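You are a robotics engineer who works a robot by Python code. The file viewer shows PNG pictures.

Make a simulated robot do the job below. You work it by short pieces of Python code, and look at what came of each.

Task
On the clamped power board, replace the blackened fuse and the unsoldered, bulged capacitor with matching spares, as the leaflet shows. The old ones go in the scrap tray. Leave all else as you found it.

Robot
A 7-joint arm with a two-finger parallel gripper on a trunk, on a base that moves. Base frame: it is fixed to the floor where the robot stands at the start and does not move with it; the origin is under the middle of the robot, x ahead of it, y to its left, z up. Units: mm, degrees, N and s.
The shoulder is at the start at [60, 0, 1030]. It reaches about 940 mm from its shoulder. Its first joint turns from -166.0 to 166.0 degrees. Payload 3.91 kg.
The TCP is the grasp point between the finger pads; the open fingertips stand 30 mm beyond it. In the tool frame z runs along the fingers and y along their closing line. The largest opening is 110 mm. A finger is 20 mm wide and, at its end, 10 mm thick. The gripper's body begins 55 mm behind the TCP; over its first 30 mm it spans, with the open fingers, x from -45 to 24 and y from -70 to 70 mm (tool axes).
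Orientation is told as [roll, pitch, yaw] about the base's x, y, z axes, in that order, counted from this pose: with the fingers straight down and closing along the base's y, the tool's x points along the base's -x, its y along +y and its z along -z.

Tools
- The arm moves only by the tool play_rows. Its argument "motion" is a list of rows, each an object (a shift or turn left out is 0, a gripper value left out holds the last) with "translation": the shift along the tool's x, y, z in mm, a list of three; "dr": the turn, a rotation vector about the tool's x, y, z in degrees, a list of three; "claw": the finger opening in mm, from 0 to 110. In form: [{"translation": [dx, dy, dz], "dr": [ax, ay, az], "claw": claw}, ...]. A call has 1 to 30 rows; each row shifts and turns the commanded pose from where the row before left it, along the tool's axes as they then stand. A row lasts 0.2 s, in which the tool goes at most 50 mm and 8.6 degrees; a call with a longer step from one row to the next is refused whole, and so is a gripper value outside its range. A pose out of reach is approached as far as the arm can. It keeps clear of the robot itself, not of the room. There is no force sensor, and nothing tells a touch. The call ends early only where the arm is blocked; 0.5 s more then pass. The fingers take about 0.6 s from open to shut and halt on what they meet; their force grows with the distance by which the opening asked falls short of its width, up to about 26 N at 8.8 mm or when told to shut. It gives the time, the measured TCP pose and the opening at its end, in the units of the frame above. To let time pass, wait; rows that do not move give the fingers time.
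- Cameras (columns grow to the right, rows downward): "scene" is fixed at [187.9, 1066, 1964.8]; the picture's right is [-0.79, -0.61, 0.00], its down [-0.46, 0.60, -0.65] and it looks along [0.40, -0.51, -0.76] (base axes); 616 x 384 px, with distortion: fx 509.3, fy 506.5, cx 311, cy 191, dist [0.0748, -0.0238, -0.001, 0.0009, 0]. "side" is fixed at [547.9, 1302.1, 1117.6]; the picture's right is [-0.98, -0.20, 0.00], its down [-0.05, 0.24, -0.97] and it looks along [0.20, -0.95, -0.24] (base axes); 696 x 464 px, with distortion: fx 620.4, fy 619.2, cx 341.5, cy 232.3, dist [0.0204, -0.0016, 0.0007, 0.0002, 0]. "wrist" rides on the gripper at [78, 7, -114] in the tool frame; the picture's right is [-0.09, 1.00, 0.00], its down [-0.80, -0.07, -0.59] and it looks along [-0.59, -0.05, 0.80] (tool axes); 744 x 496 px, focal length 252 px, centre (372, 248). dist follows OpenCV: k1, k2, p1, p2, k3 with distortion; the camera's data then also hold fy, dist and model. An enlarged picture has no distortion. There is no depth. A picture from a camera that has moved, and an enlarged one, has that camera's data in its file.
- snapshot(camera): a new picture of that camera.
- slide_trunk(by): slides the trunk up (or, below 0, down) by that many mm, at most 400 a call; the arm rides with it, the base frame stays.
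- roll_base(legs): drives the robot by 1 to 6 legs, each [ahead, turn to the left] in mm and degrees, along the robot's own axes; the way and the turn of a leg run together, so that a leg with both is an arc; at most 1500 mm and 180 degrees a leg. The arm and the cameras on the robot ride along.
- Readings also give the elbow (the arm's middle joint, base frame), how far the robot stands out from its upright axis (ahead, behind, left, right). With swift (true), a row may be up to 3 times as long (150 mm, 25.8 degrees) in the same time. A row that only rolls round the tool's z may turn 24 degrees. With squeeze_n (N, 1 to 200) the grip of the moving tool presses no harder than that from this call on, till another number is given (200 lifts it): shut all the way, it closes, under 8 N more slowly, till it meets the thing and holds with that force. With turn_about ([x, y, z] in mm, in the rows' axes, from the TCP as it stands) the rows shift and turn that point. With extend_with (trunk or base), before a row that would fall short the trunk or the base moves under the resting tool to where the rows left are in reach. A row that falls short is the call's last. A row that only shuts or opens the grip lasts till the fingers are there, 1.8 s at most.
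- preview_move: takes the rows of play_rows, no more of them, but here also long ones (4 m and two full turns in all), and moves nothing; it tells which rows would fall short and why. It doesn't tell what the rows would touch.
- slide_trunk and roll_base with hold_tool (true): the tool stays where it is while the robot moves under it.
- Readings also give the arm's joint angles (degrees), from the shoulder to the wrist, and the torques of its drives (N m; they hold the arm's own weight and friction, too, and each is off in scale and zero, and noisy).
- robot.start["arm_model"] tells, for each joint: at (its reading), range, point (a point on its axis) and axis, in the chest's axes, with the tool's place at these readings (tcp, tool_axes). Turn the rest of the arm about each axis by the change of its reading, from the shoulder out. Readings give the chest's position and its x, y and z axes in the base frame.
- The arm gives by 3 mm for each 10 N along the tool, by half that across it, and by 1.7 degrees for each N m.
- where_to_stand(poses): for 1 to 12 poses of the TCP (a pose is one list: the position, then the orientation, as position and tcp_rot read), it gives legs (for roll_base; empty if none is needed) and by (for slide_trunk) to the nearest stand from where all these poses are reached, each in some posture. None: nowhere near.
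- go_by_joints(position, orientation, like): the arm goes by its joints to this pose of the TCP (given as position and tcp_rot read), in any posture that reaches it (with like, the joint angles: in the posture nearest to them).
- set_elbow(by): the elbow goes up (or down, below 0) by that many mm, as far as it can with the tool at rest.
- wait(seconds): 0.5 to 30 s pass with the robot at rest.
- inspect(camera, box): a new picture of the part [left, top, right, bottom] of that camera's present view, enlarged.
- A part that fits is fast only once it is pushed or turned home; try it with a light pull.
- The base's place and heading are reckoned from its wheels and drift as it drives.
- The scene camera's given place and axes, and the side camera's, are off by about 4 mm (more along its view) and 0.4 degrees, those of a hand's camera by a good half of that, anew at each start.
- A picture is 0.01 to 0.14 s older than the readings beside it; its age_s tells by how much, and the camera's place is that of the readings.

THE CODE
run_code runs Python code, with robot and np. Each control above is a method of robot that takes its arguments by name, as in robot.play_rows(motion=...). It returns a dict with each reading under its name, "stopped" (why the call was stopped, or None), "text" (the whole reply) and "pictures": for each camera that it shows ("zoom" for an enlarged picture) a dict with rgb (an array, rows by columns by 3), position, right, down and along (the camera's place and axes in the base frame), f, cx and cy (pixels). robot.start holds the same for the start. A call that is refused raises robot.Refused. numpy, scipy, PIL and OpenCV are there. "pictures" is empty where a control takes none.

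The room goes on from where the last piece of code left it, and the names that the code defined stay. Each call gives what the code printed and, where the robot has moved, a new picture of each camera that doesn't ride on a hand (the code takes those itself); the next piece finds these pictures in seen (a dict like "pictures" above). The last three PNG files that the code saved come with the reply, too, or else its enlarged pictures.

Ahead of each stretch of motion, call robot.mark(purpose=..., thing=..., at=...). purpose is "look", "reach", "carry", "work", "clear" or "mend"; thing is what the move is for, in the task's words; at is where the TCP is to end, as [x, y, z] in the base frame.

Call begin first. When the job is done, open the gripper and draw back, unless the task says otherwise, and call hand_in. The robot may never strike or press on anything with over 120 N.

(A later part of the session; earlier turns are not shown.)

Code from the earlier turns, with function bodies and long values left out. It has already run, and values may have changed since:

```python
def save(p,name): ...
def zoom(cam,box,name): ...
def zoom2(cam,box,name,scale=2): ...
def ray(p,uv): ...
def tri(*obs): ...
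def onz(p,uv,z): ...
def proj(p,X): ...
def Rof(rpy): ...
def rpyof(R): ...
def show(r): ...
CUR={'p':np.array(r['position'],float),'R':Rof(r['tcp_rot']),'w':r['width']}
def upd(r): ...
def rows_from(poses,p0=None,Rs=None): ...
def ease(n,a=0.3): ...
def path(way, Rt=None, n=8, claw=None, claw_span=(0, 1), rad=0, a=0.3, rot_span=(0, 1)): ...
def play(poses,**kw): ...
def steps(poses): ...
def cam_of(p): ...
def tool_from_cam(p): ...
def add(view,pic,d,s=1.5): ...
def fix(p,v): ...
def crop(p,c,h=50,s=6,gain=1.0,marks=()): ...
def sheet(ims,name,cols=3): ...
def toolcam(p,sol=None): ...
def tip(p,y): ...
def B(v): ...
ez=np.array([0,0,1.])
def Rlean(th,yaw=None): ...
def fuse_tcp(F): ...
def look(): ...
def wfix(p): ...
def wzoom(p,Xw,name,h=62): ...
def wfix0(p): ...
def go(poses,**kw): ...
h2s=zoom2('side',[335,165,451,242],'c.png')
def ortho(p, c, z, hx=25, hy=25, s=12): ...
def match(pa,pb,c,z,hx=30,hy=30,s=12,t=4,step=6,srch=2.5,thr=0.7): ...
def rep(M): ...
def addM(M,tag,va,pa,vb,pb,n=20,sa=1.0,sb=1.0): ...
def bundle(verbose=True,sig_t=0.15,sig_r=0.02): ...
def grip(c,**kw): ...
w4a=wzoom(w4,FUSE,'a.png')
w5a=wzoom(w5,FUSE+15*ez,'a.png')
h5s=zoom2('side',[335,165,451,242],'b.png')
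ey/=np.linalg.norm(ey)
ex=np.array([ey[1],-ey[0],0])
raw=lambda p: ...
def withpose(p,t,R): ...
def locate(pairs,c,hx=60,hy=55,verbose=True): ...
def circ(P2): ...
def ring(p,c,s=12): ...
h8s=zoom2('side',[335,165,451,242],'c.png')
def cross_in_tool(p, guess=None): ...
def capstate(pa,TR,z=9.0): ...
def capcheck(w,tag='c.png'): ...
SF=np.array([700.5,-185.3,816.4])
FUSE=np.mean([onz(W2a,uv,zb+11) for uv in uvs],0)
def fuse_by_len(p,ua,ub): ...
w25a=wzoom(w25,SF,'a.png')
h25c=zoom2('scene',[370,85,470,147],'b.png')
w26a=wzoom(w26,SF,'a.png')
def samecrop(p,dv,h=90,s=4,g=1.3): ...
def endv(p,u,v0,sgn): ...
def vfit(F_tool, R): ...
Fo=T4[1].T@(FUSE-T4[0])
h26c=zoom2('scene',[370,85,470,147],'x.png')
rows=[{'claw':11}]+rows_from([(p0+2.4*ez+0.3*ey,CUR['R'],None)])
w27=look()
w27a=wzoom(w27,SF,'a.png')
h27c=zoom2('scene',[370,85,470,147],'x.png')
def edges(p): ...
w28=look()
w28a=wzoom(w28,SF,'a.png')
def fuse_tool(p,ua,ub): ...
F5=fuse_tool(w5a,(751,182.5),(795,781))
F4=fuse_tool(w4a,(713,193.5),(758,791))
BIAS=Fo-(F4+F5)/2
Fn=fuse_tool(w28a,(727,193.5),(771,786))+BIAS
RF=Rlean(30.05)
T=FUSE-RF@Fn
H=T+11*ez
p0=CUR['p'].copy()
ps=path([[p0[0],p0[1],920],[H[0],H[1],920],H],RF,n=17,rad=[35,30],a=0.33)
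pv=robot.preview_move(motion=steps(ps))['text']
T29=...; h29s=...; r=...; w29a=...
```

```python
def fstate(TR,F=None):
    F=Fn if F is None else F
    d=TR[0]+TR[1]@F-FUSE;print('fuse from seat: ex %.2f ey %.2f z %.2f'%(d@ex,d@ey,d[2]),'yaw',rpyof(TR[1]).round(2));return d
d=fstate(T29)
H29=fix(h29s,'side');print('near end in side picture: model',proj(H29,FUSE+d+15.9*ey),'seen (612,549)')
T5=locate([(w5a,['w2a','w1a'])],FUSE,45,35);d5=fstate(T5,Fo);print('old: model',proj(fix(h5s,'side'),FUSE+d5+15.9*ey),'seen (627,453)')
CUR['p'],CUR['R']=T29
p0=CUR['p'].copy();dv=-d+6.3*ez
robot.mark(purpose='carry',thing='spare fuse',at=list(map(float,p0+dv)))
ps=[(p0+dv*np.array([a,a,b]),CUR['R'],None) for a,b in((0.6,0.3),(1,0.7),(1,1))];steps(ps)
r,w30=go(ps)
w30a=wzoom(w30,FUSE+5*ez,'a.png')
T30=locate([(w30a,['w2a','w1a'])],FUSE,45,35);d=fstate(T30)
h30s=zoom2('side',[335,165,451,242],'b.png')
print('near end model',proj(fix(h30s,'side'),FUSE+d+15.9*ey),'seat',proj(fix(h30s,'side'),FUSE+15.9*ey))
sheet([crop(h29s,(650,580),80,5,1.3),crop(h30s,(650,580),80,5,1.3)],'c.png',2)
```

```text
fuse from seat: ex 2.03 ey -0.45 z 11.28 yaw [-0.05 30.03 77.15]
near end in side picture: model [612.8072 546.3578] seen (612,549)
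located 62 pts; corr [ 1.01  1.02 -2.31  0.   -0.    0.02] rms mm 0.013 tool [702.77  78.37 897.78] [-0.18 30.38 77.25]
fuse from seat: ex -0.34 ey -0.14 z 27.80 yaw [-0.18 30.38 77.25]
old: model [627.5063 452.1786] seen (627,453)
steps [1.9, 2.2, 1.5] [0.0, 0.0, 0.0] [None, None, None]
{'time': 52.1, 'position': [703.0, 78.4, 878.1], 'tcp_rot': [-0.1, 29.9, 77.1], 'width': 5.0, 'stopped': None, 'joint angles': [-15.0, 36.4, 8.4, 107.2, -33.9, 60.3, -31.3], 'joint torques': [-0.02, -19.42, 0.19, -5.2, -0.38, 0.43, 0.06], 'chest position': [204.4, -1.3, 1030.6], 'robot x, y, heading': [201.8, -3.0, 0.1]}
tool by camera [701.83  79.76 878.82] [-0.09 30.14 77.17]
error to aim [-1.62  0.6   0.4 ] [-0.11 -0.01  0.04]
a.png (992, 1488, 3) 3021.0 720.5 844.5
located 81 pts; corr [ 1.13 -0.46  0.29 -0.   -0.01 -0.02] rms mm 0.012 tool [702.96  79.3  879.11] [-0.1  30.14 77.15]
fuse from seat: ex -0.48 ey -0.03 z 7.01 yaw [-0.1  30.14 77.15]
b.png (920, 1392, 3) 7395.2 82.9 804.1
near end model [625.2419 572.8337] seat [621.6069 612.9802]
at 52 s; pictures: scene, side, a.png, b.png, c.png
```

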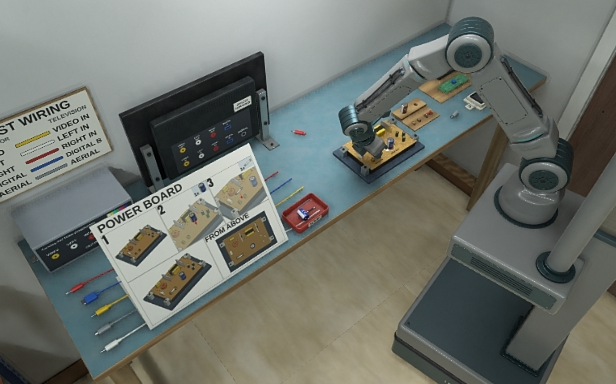

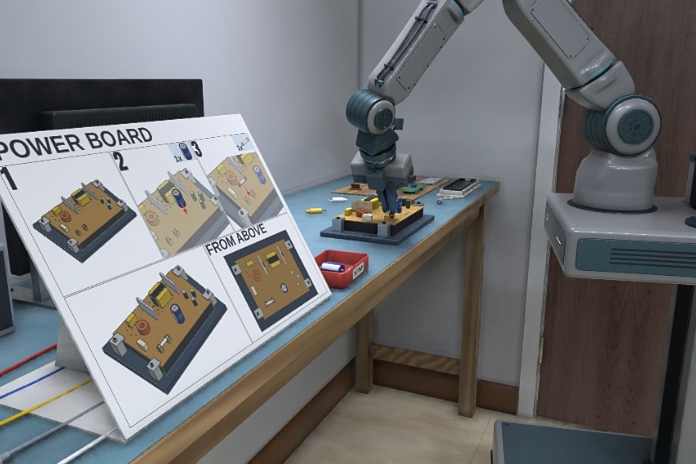

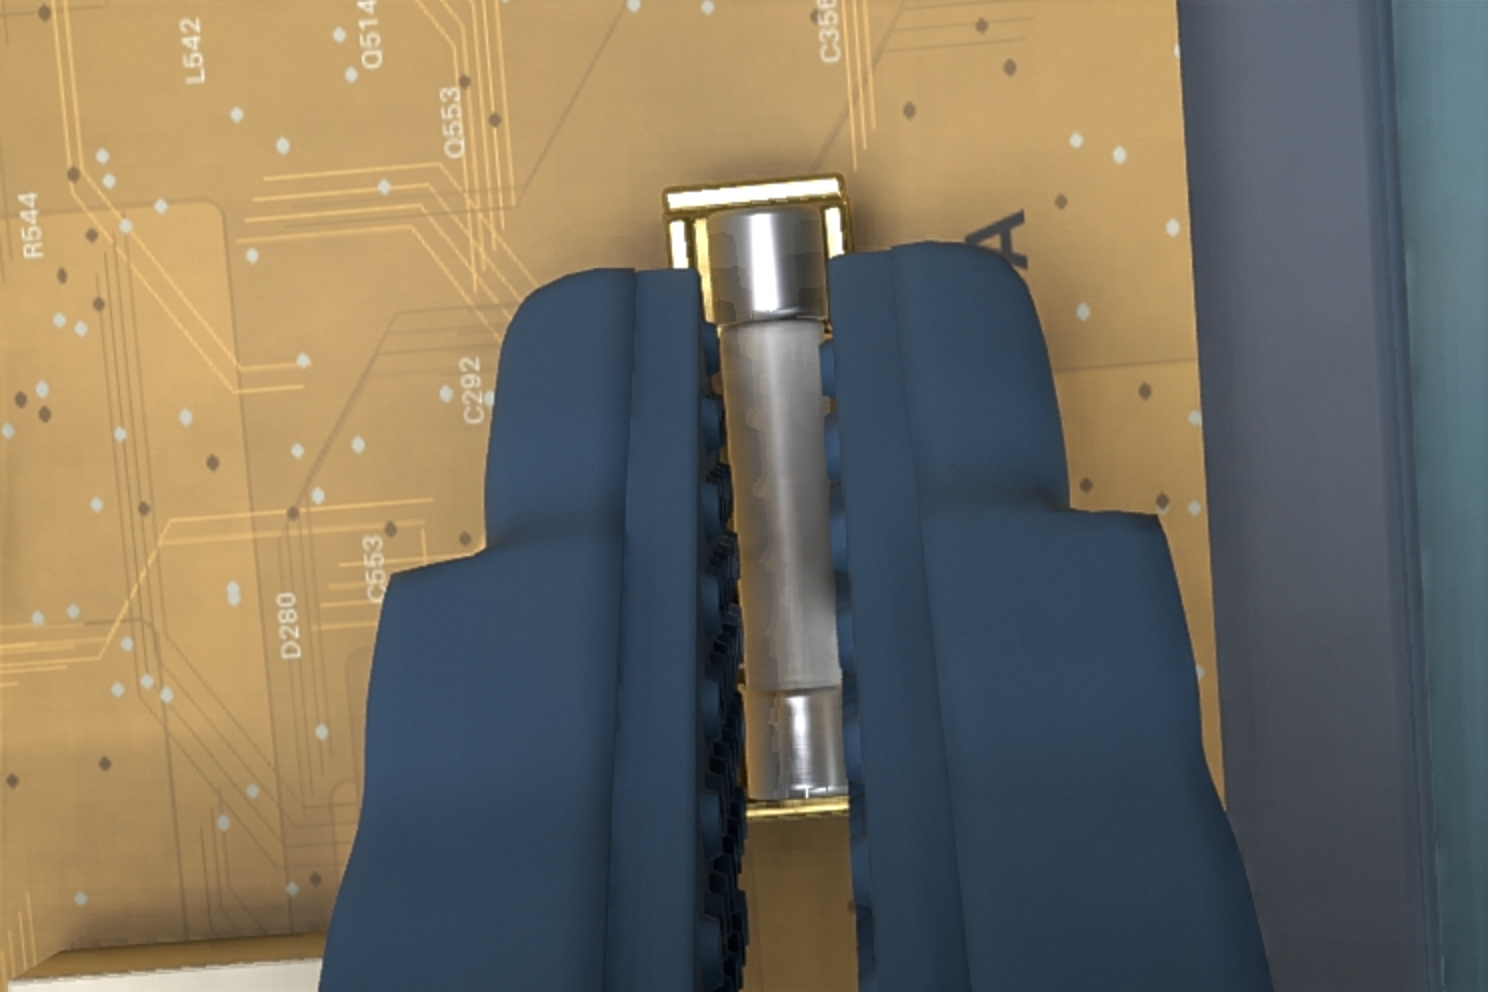

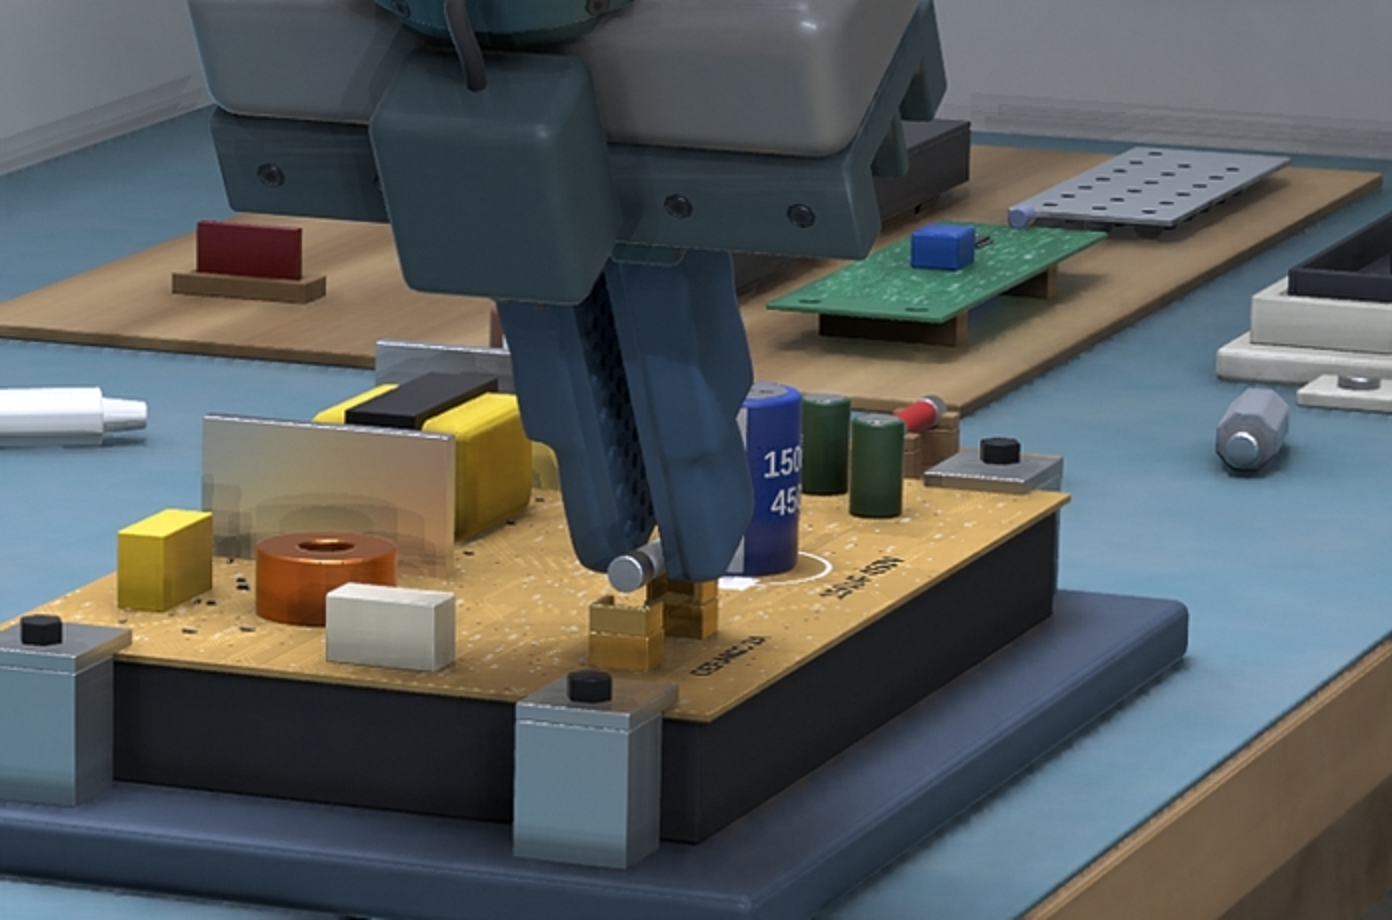

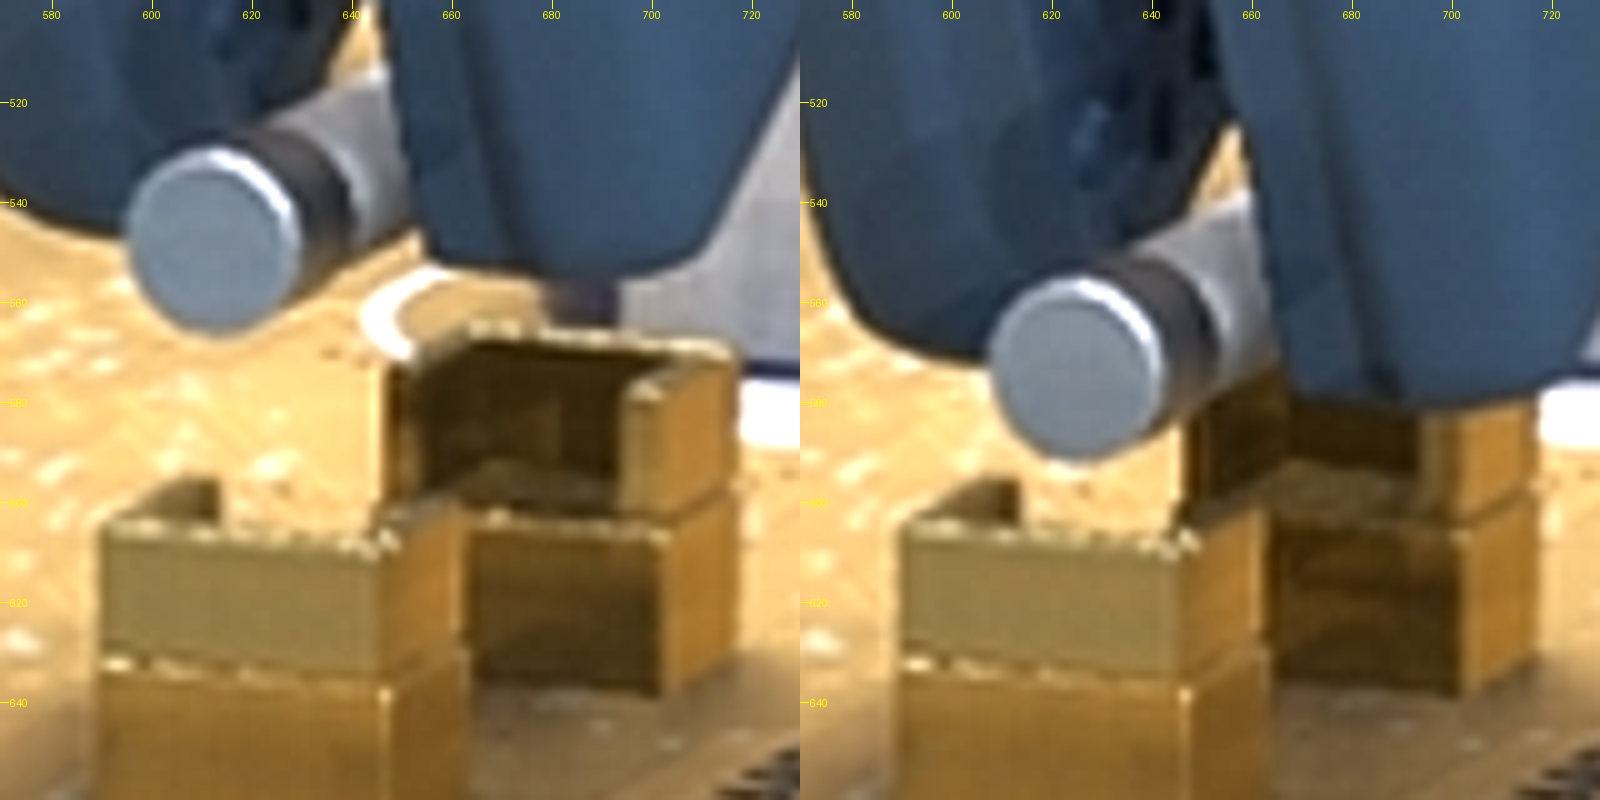

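```python
CUR['p'],CUR['R']=T30
p0=CUR['p'].copy();lat=0.45*ex
robot.mark(purpose='work',thing='spare fuse',at=list(map(float,p0+lat-7*ez)))
ps=[(p0+lat-h*ez,CUR['R'],None) for h in(1.2,2.8,4.5)];steps(ps)
r,w31=go(ps)
w31a=wzoom(w31,FUSE+2*ez,'a.png')
T31=locate([(w31a,['w2a','w1a'])],FUSE,45,35);d=fstate(T31)
h31s=zoom2('side',[335,165,451,242],'x.png')
print('near end model',proj(fix(h31s,'side'),FUSE+d+15.9*ey))
sheet([samecrop(w29a,-570),samecrop(w31a,-570),samecrop(w29a,-90),samecrop(w31a,-90)],'b.png',2)
sheet([crop(h30s,(650,580),80,5,1.3),crop(h31s,(650,580),80,5,1.3)],'c.png',2)
import os;os.remove('x.png')
```

```text
steps [1.3, 1.6, 1.7] [0.0, 0.0, 0.0] [None, None, None]
{'time': 53.0, 'position': [701.9, 79.2, 876.0], 'tcp_rot': [-0.2, 29.9, 77.0], 'width': 5.0, 'stopped': None, 'joint angles': [-15.0, 36.7, 8.3, 107.4, -34.1, 59.8, -31.0], 'joint torques': [-0.35, -18.77, 0.04, -4.59, -0.18, 0.47, 0.07], 'chest position': [204.4, -1.3, 1030.7], 'robot x, y, heading': [201.8, -3.0, 0.1]}
tool by camera [703.25  78.23 875.45] [-0.16 30.   77.09]
error to aim [-0.15 -0.97  0.84] [ 0.12 -0.08 -0.03]
a.png (992, 1488, 3) 3021.0 684.5 832.5
located 67 pts; corr [-0.76  0.38 -0.31  0.    0.    0.02] rms mm 0.014 tool [702.49  78.61 875.15] [-0.16 30.   77.11]
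fuse from seat: ex -0.76 ey -0.74 z 3.02 yaw [-0.16 30.   77.11]
x.png (920, 1392, 3) 7395.2 82.9 804.1
near end model [627.7557 595.1818]
at 53 s; pictures: scene, side, a.png, b.png, c.png
```

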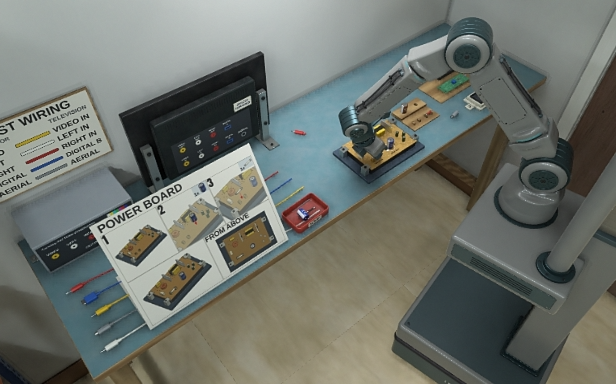

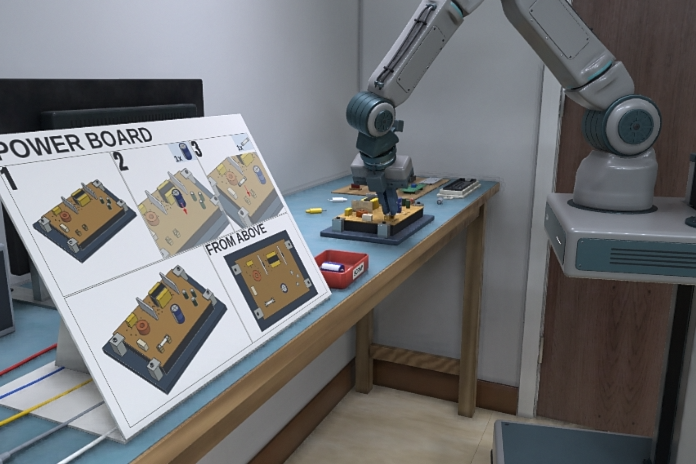

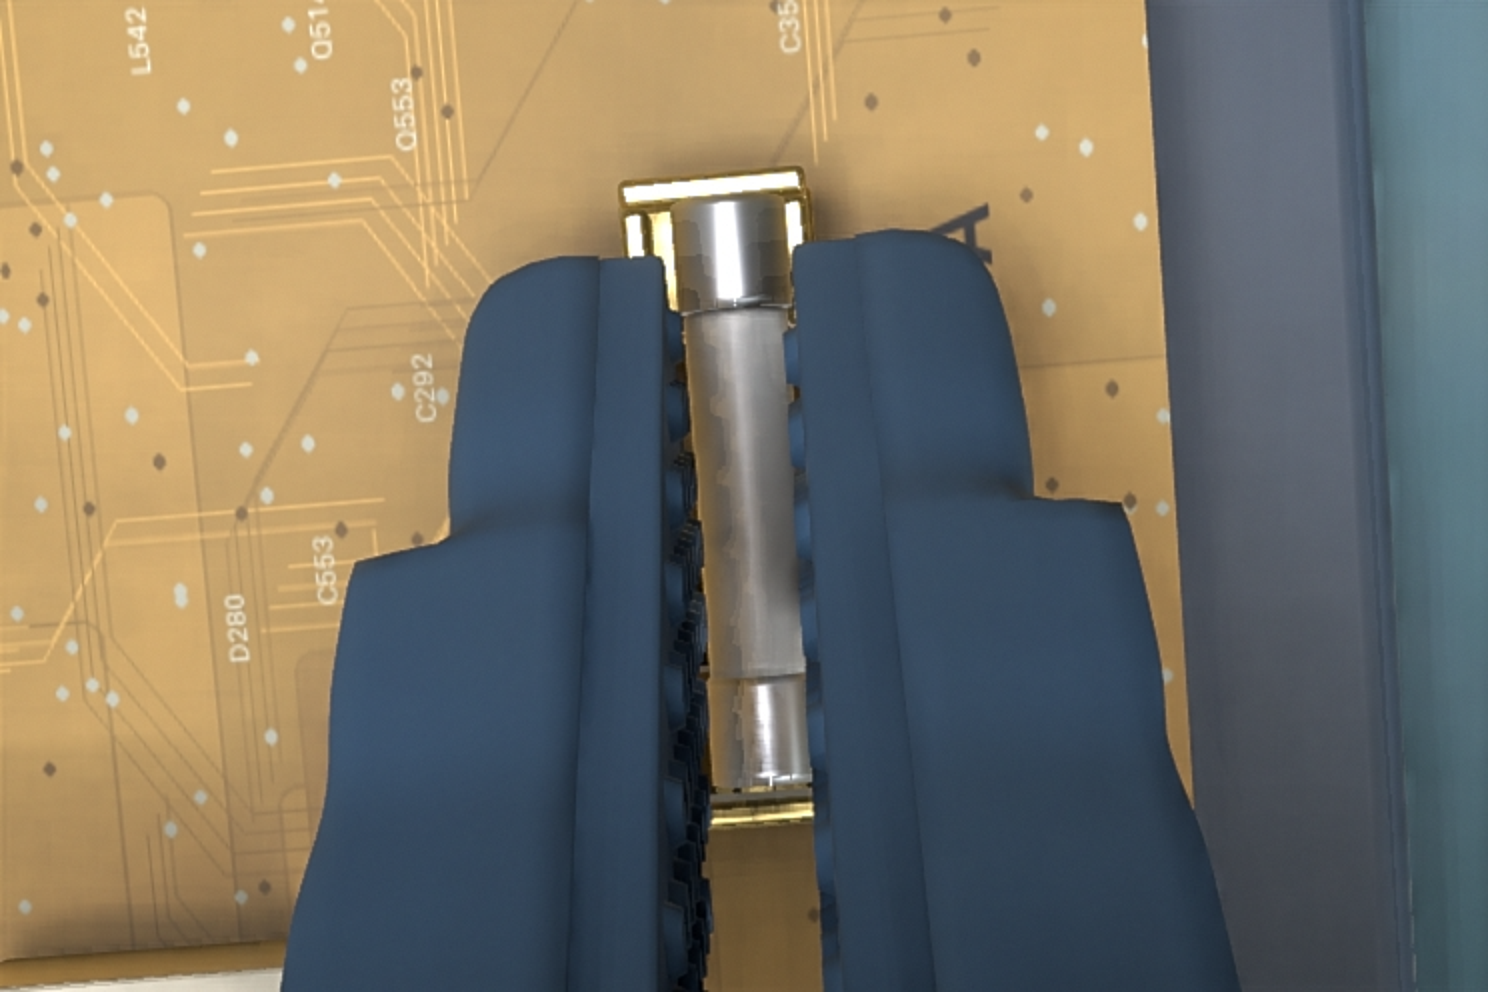

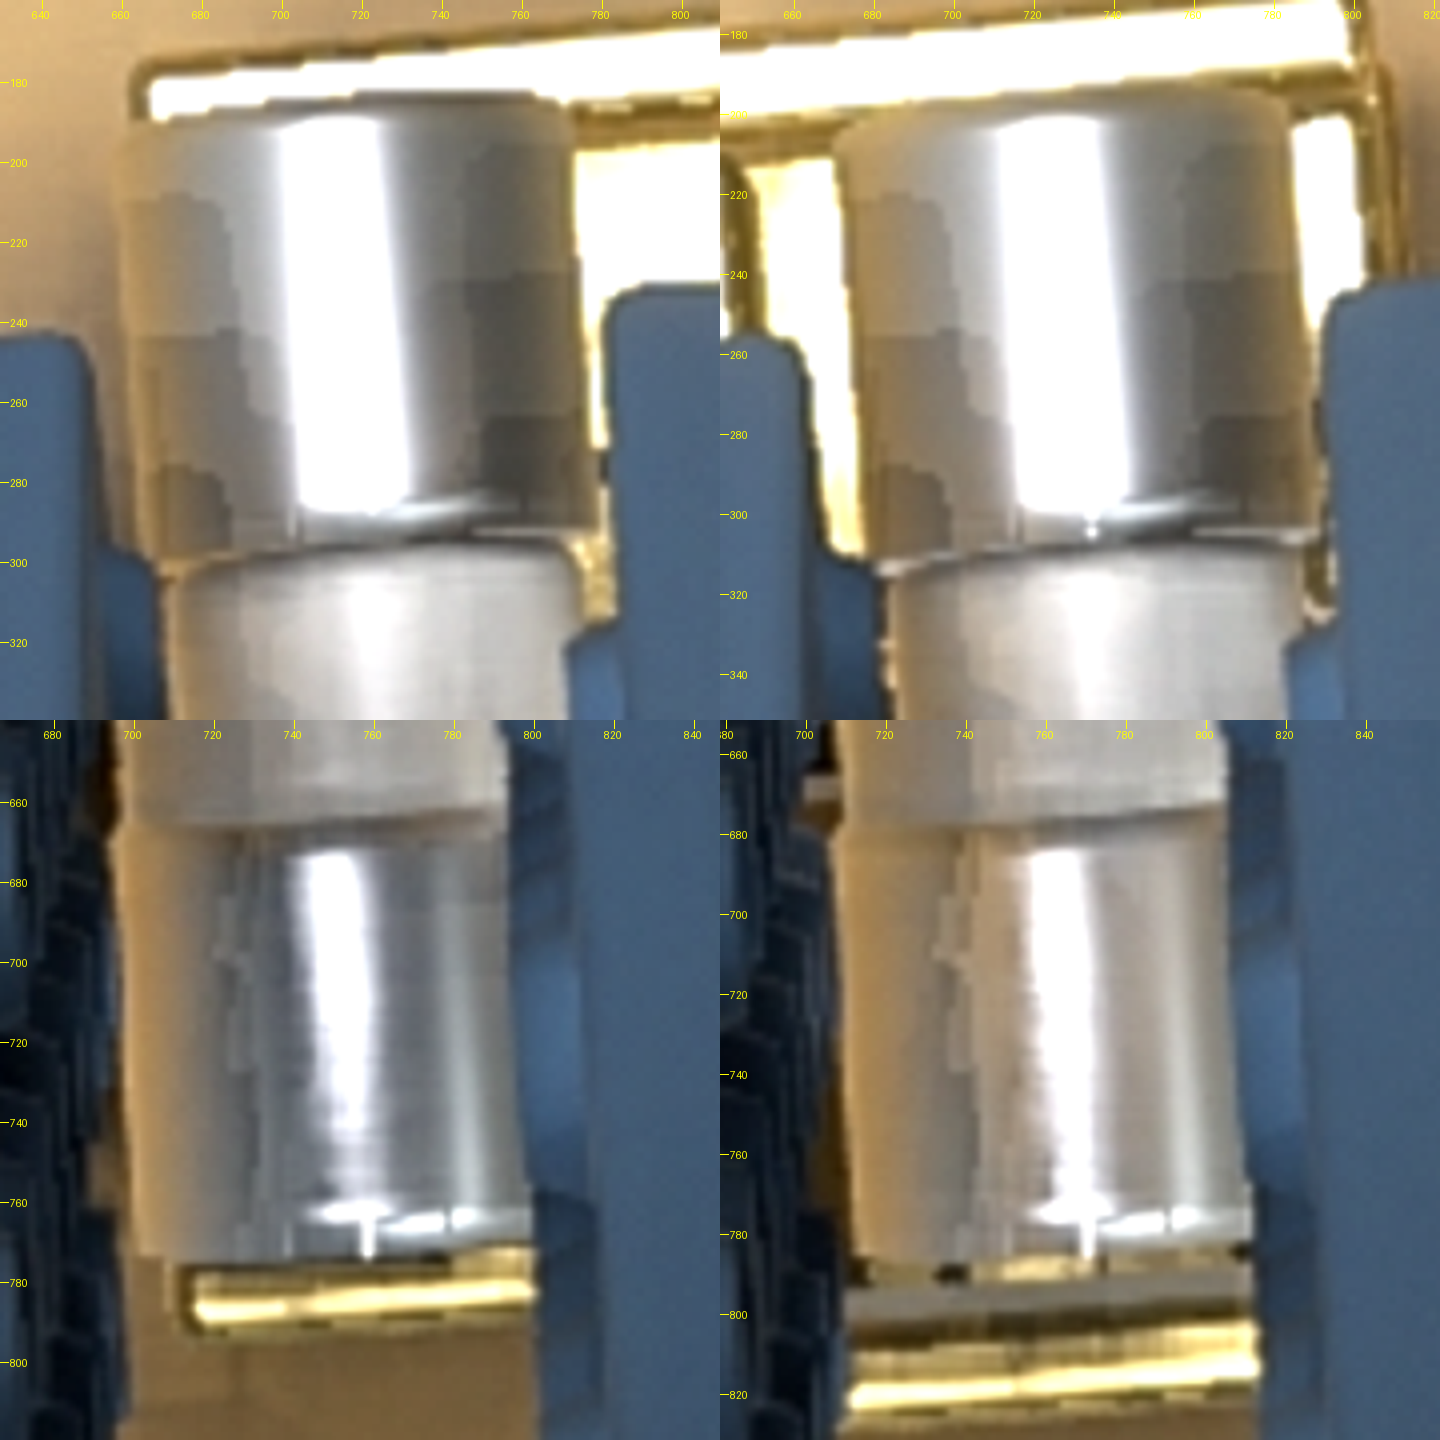

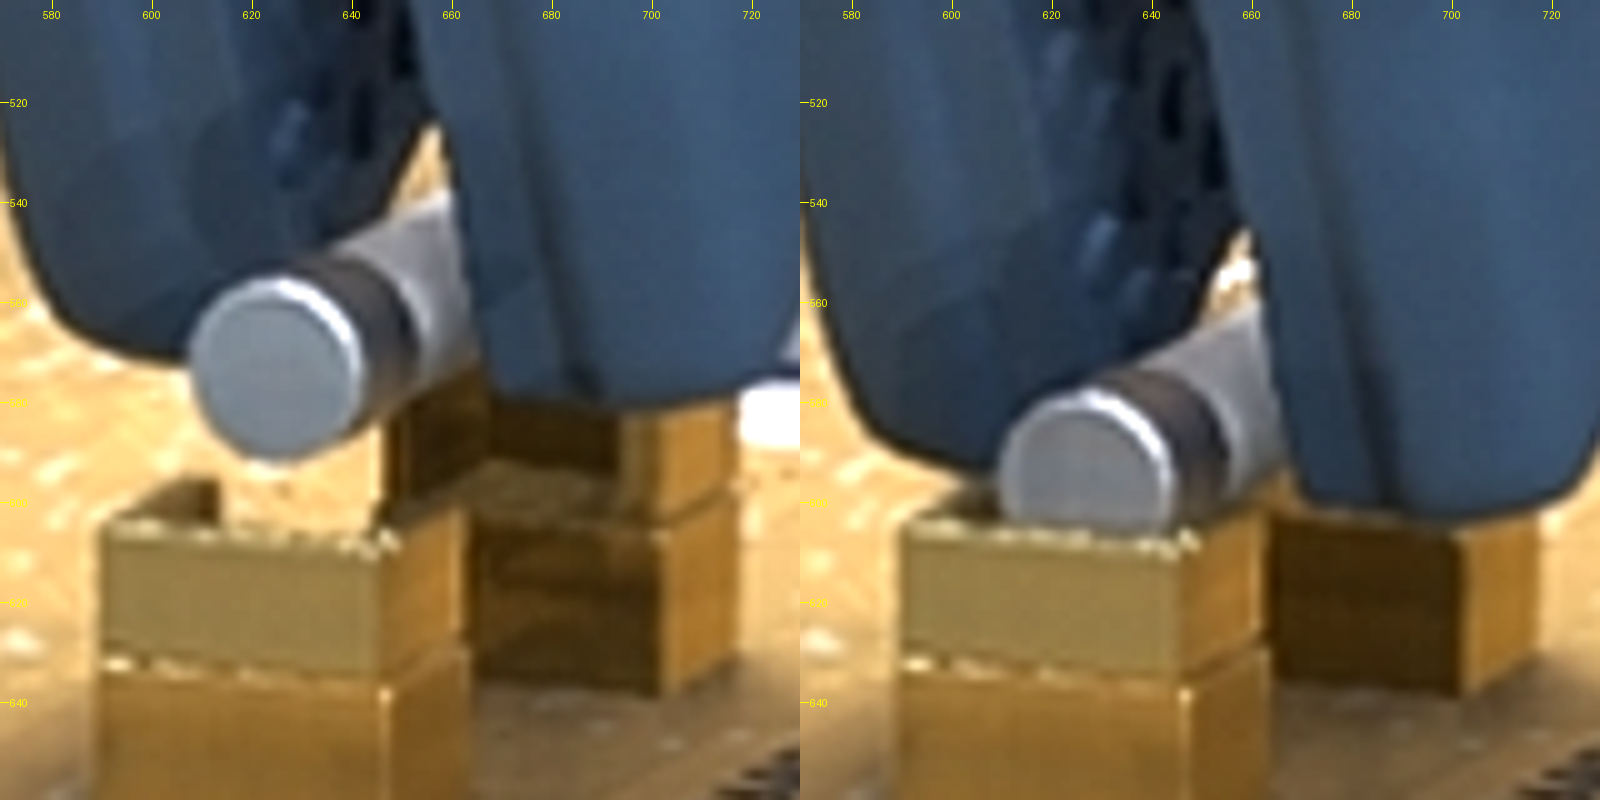

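```python
CUR['p'],CUR['R']=T31
p0=CUR['p'].copy();lat=0.85*ex+0.7*ey
robot.mark(purpose='work',thing='spare fuse',at=list(map(float,p0+lat-3*ez)))
ps=[(p0+lat-h*ez,CUR['R'],None) for h in(0.2,1.4,3,4.6,5.8)];steps(ps)
r,w32=go(ps)
def fusecheck(w,ref,refs):
    a=wzoom(w,FUSE+1*ez,'a.png')
    T=locate([(a,['w2a','w1a'])],FUSE,45,35);d=fstate(T)
    s=zoom2('side',[335,165,451,242],'x.png');os.remove('x.png')
    sheet([samecrop(ref,-570),samecrop(a,-570),samecrop(ref,-90),samecrop(a,-90)],'b.png',2)
    sheet([crop(refs,(650,580),80,5,1.3),crop(s,(650,580),80,5,1.3)],'c.png',2)
    return a,s,T
w32a,h32s,T32=fusecheck(w32,w31a,h8s if False else h2s)
```

```text
steps [1.1, 1.2, 1.6, 1.6, 1.2] [0.0, 0.0, 0.0, 0.0, 0.0] [None, None, None, None, None]
{'time': 54.1, 'position': [701.9, 79.5, 873.0], 'tcp_rot': [-0.2, 30.3, 76.9], 'width': 5.0, 'stopped': None, 'joint angles': [-15.3, 37.5, 8.1, 106.8, -34.3, 60.1, -30.6], 'joint torques': [-1.19, -14.25, 1.48, -4.13, 0.48, -1.21, 0.03], 'chest position': [204.9, -2.1, 1030.1], 'robot x, y, heading': [201.8, -3.0, 0.1]}
tool by camera [702.92  79.24 873.38] [-0.04 30.4  76.99]
error to aim [-0.55  0.14  4.03] [-0.36  0.18 -0.18]
a.png (992, 1488, 3) 3021.0 696.5 844.5
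located 72 pts; corr [ 0.48  0.23 -1.24 -0.    0.    0.08] rms mm 0.019 tool [703.41  79.47 872.14] [-0.04 30.4  77.06]
fuse from seat: ex -0.13 ey 0.11 z 0.08 yaw [-0.04 30.4  77.06]
x.png (920, 1392, 3) 7395.2 82.9 804.1
at 54 s; pictures: scene, side, a.png, b.png, c.png
```

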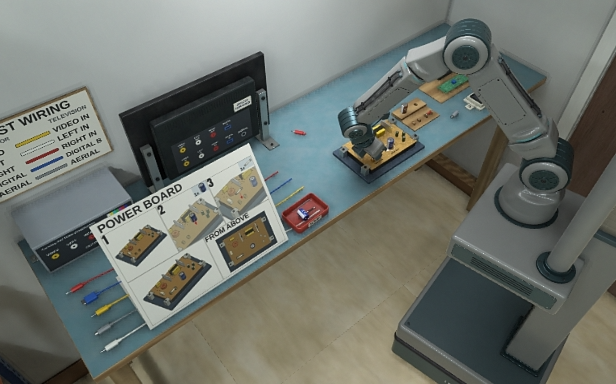

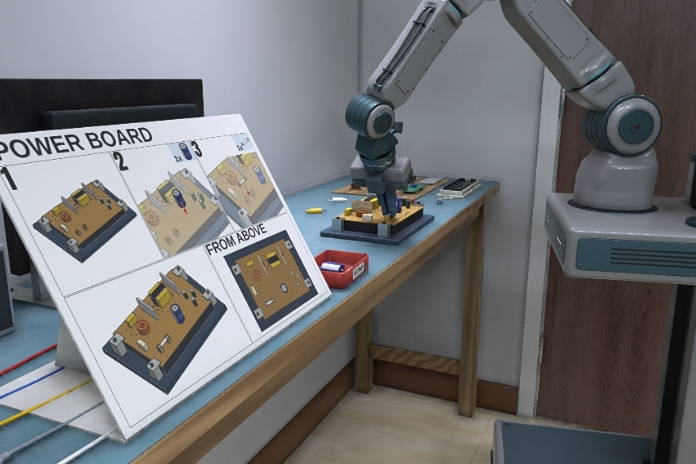

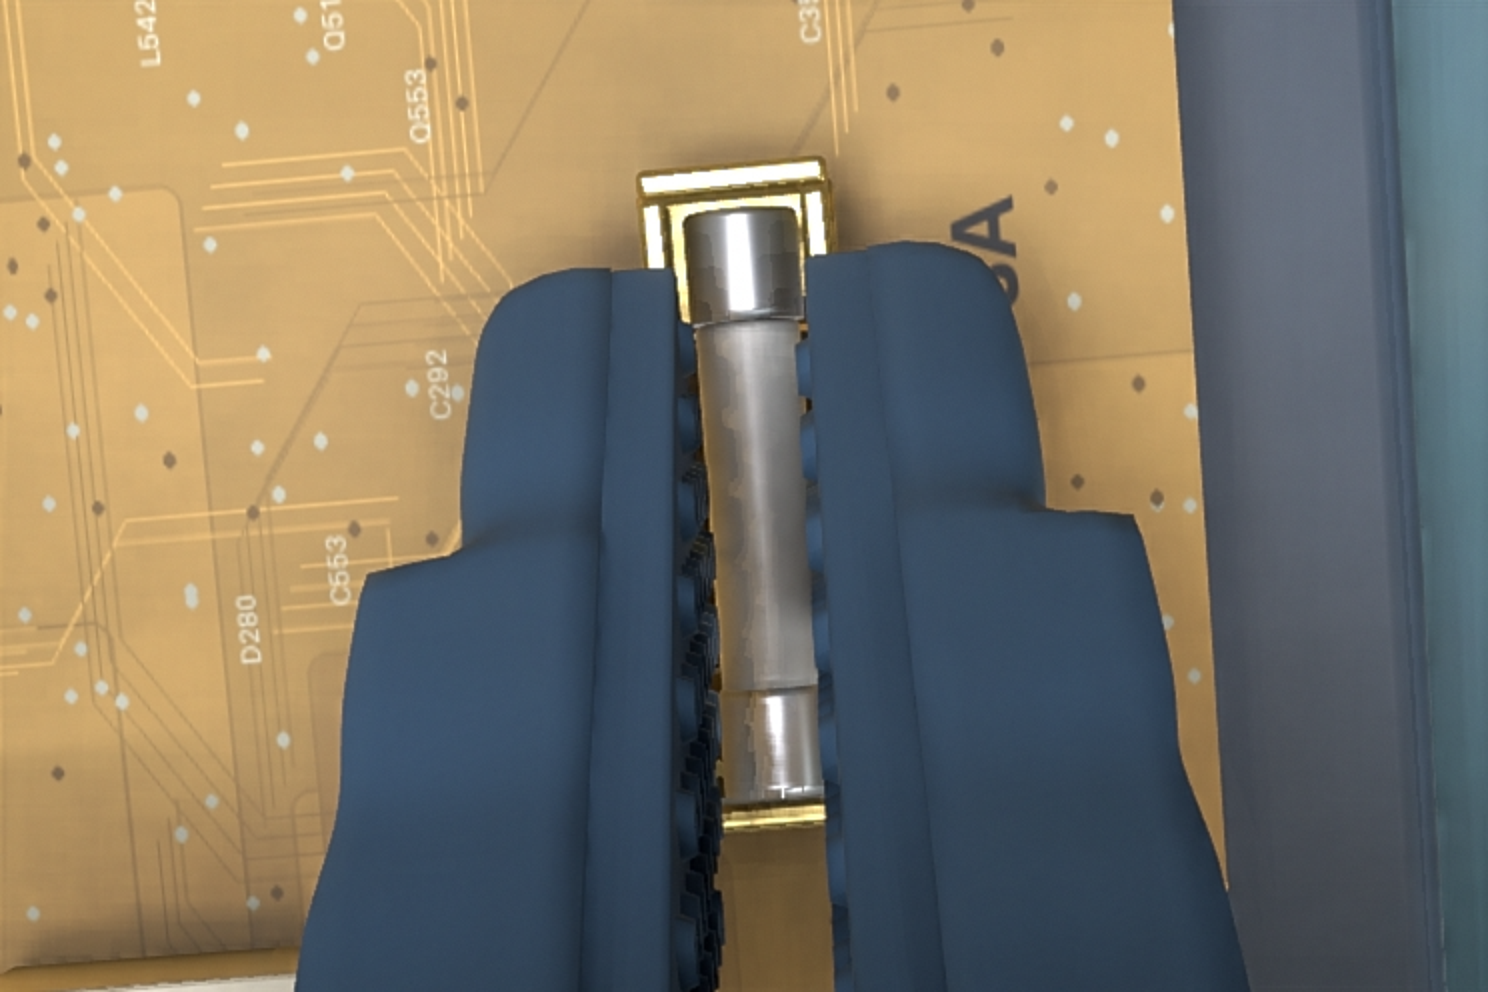

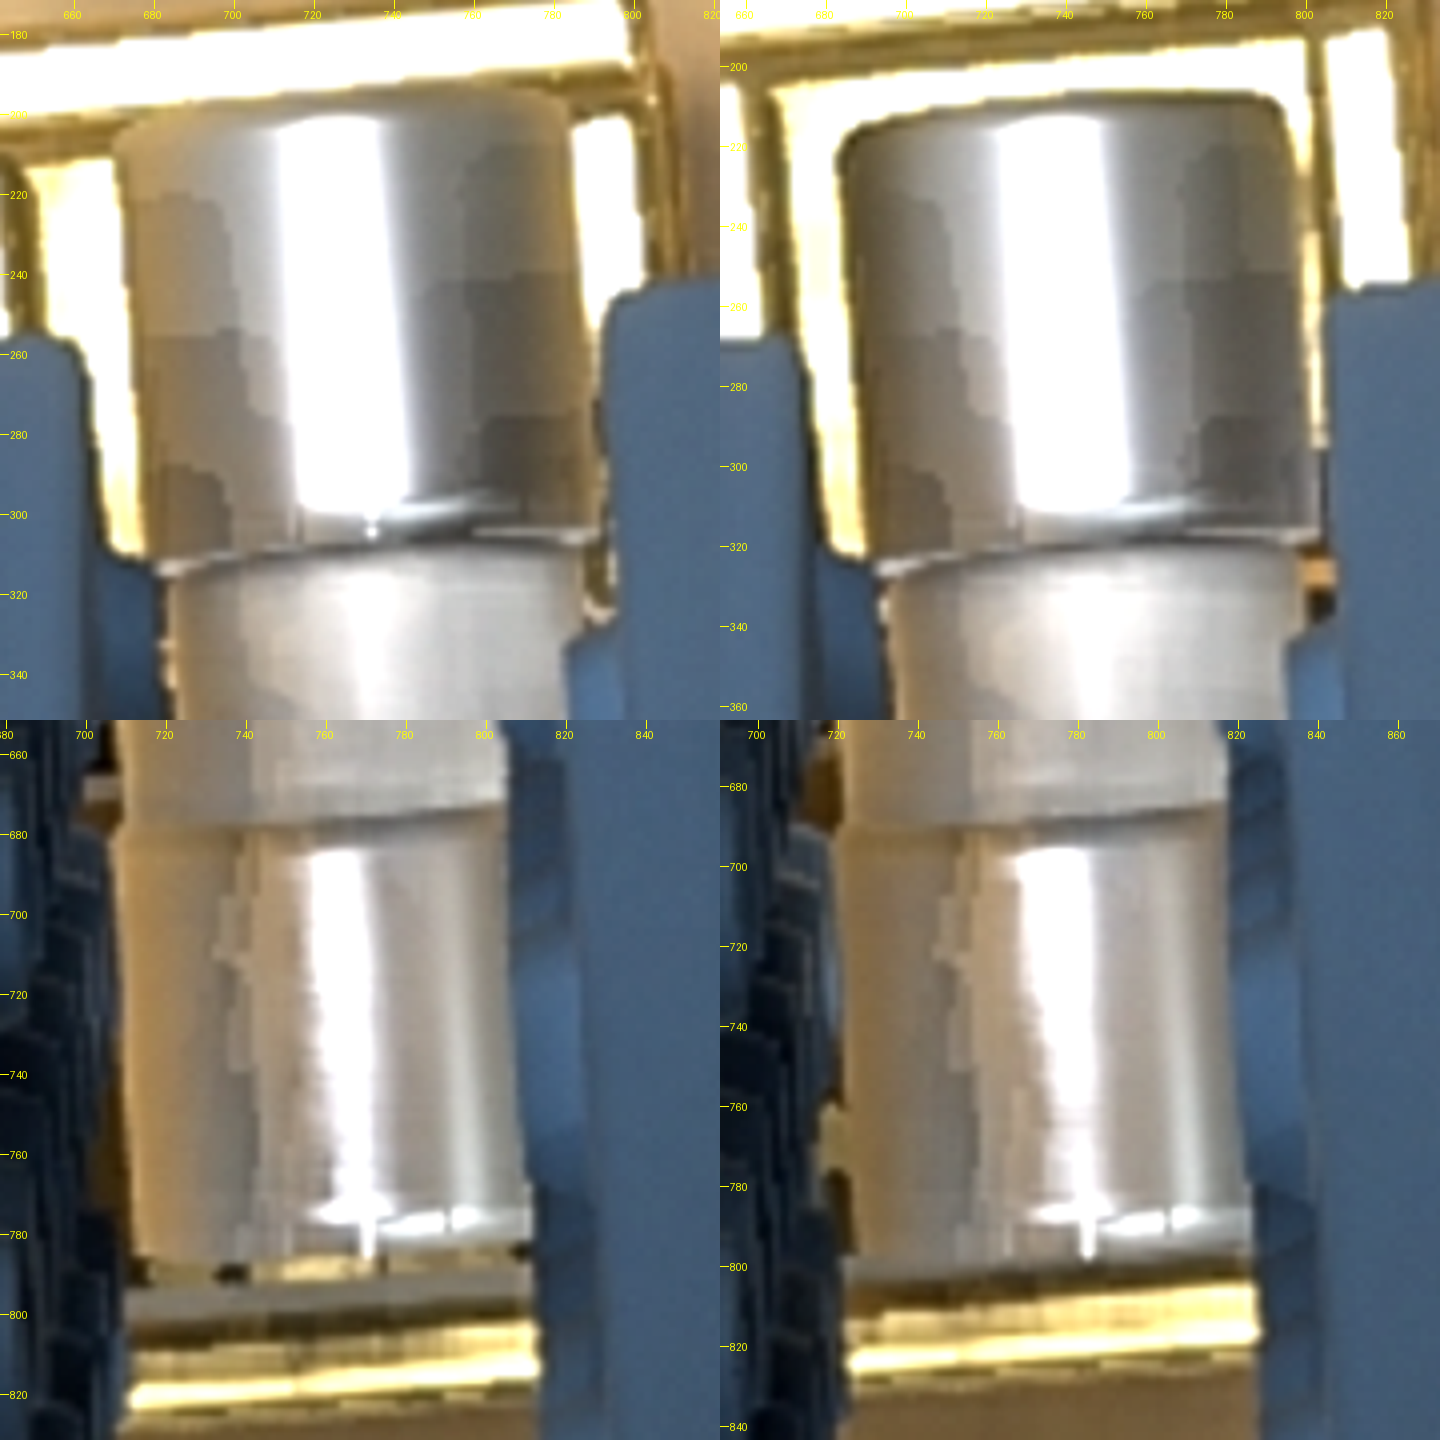

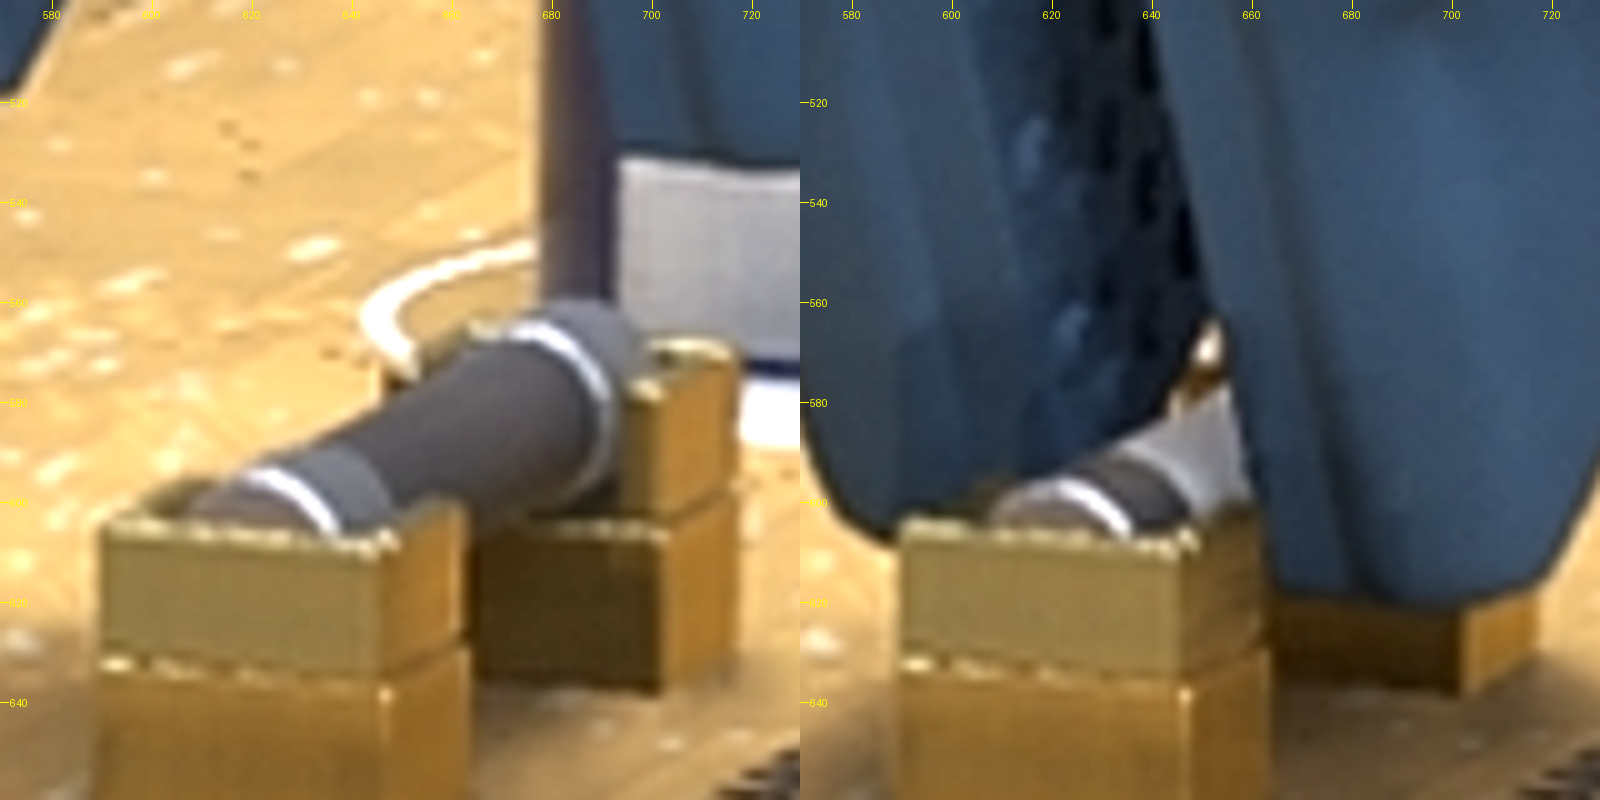

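```python
CUR['p'],CUR['R']=T32
p0=CUR['p'].copy()
robot.mark(purpose='work',thing='spare fuse',at=list(map(float,p0)))
r,w33=go([(p0+h*ez,CUR['R'],None) for h in(1.6,3.2,4.4,5.0)])
w33a,h33s,T33=fusecheck(w33,w32a,h2s)
```

```text
{'time': 55.2, 'position': [702.1, 79.0, 873.3], 'tcp_rot': [0.0, 30.0, 77.2], 'width': 5.0, 'stopped': None, 'joint angles': [-15.1, 37.2, 8.2, 107.0, -34.1, 59.9, -30.9], 'joint torques': [-1.32, -21.14, 1.17, -5.89, -0.13, 0.19, 0.04], 'chest position': [205.7, -2.3, 1030.6], 'robot x, y, heading': [201.8, -3.0, 0.1]}
tool by camera [702.09  78.19 872.58] [ 0.03 30.32 77.2 ]
error to aim [-1.31 -1.28 -4.56] [0.09 0.04 0.1 ]
a.png (992, 1488, 3) 3021.0 708.5 820.5
located 69 pts; corr [ 1.39  0.94 -0.2   0.01 -0.01 -0.06] rms mm 0.013 tool [703.49  79.12 872.38] [ 0.02 30.31 77.14]
fuse from seat: ex 0.01 ey -0.17 z 0.31 yaw [ 0.02 30.31 77.14]
x.png (920, 1392, 3) 7395.2 82.9 804.1
at 55 s; pictures: scene, side, a.png, b.png, c.png
```

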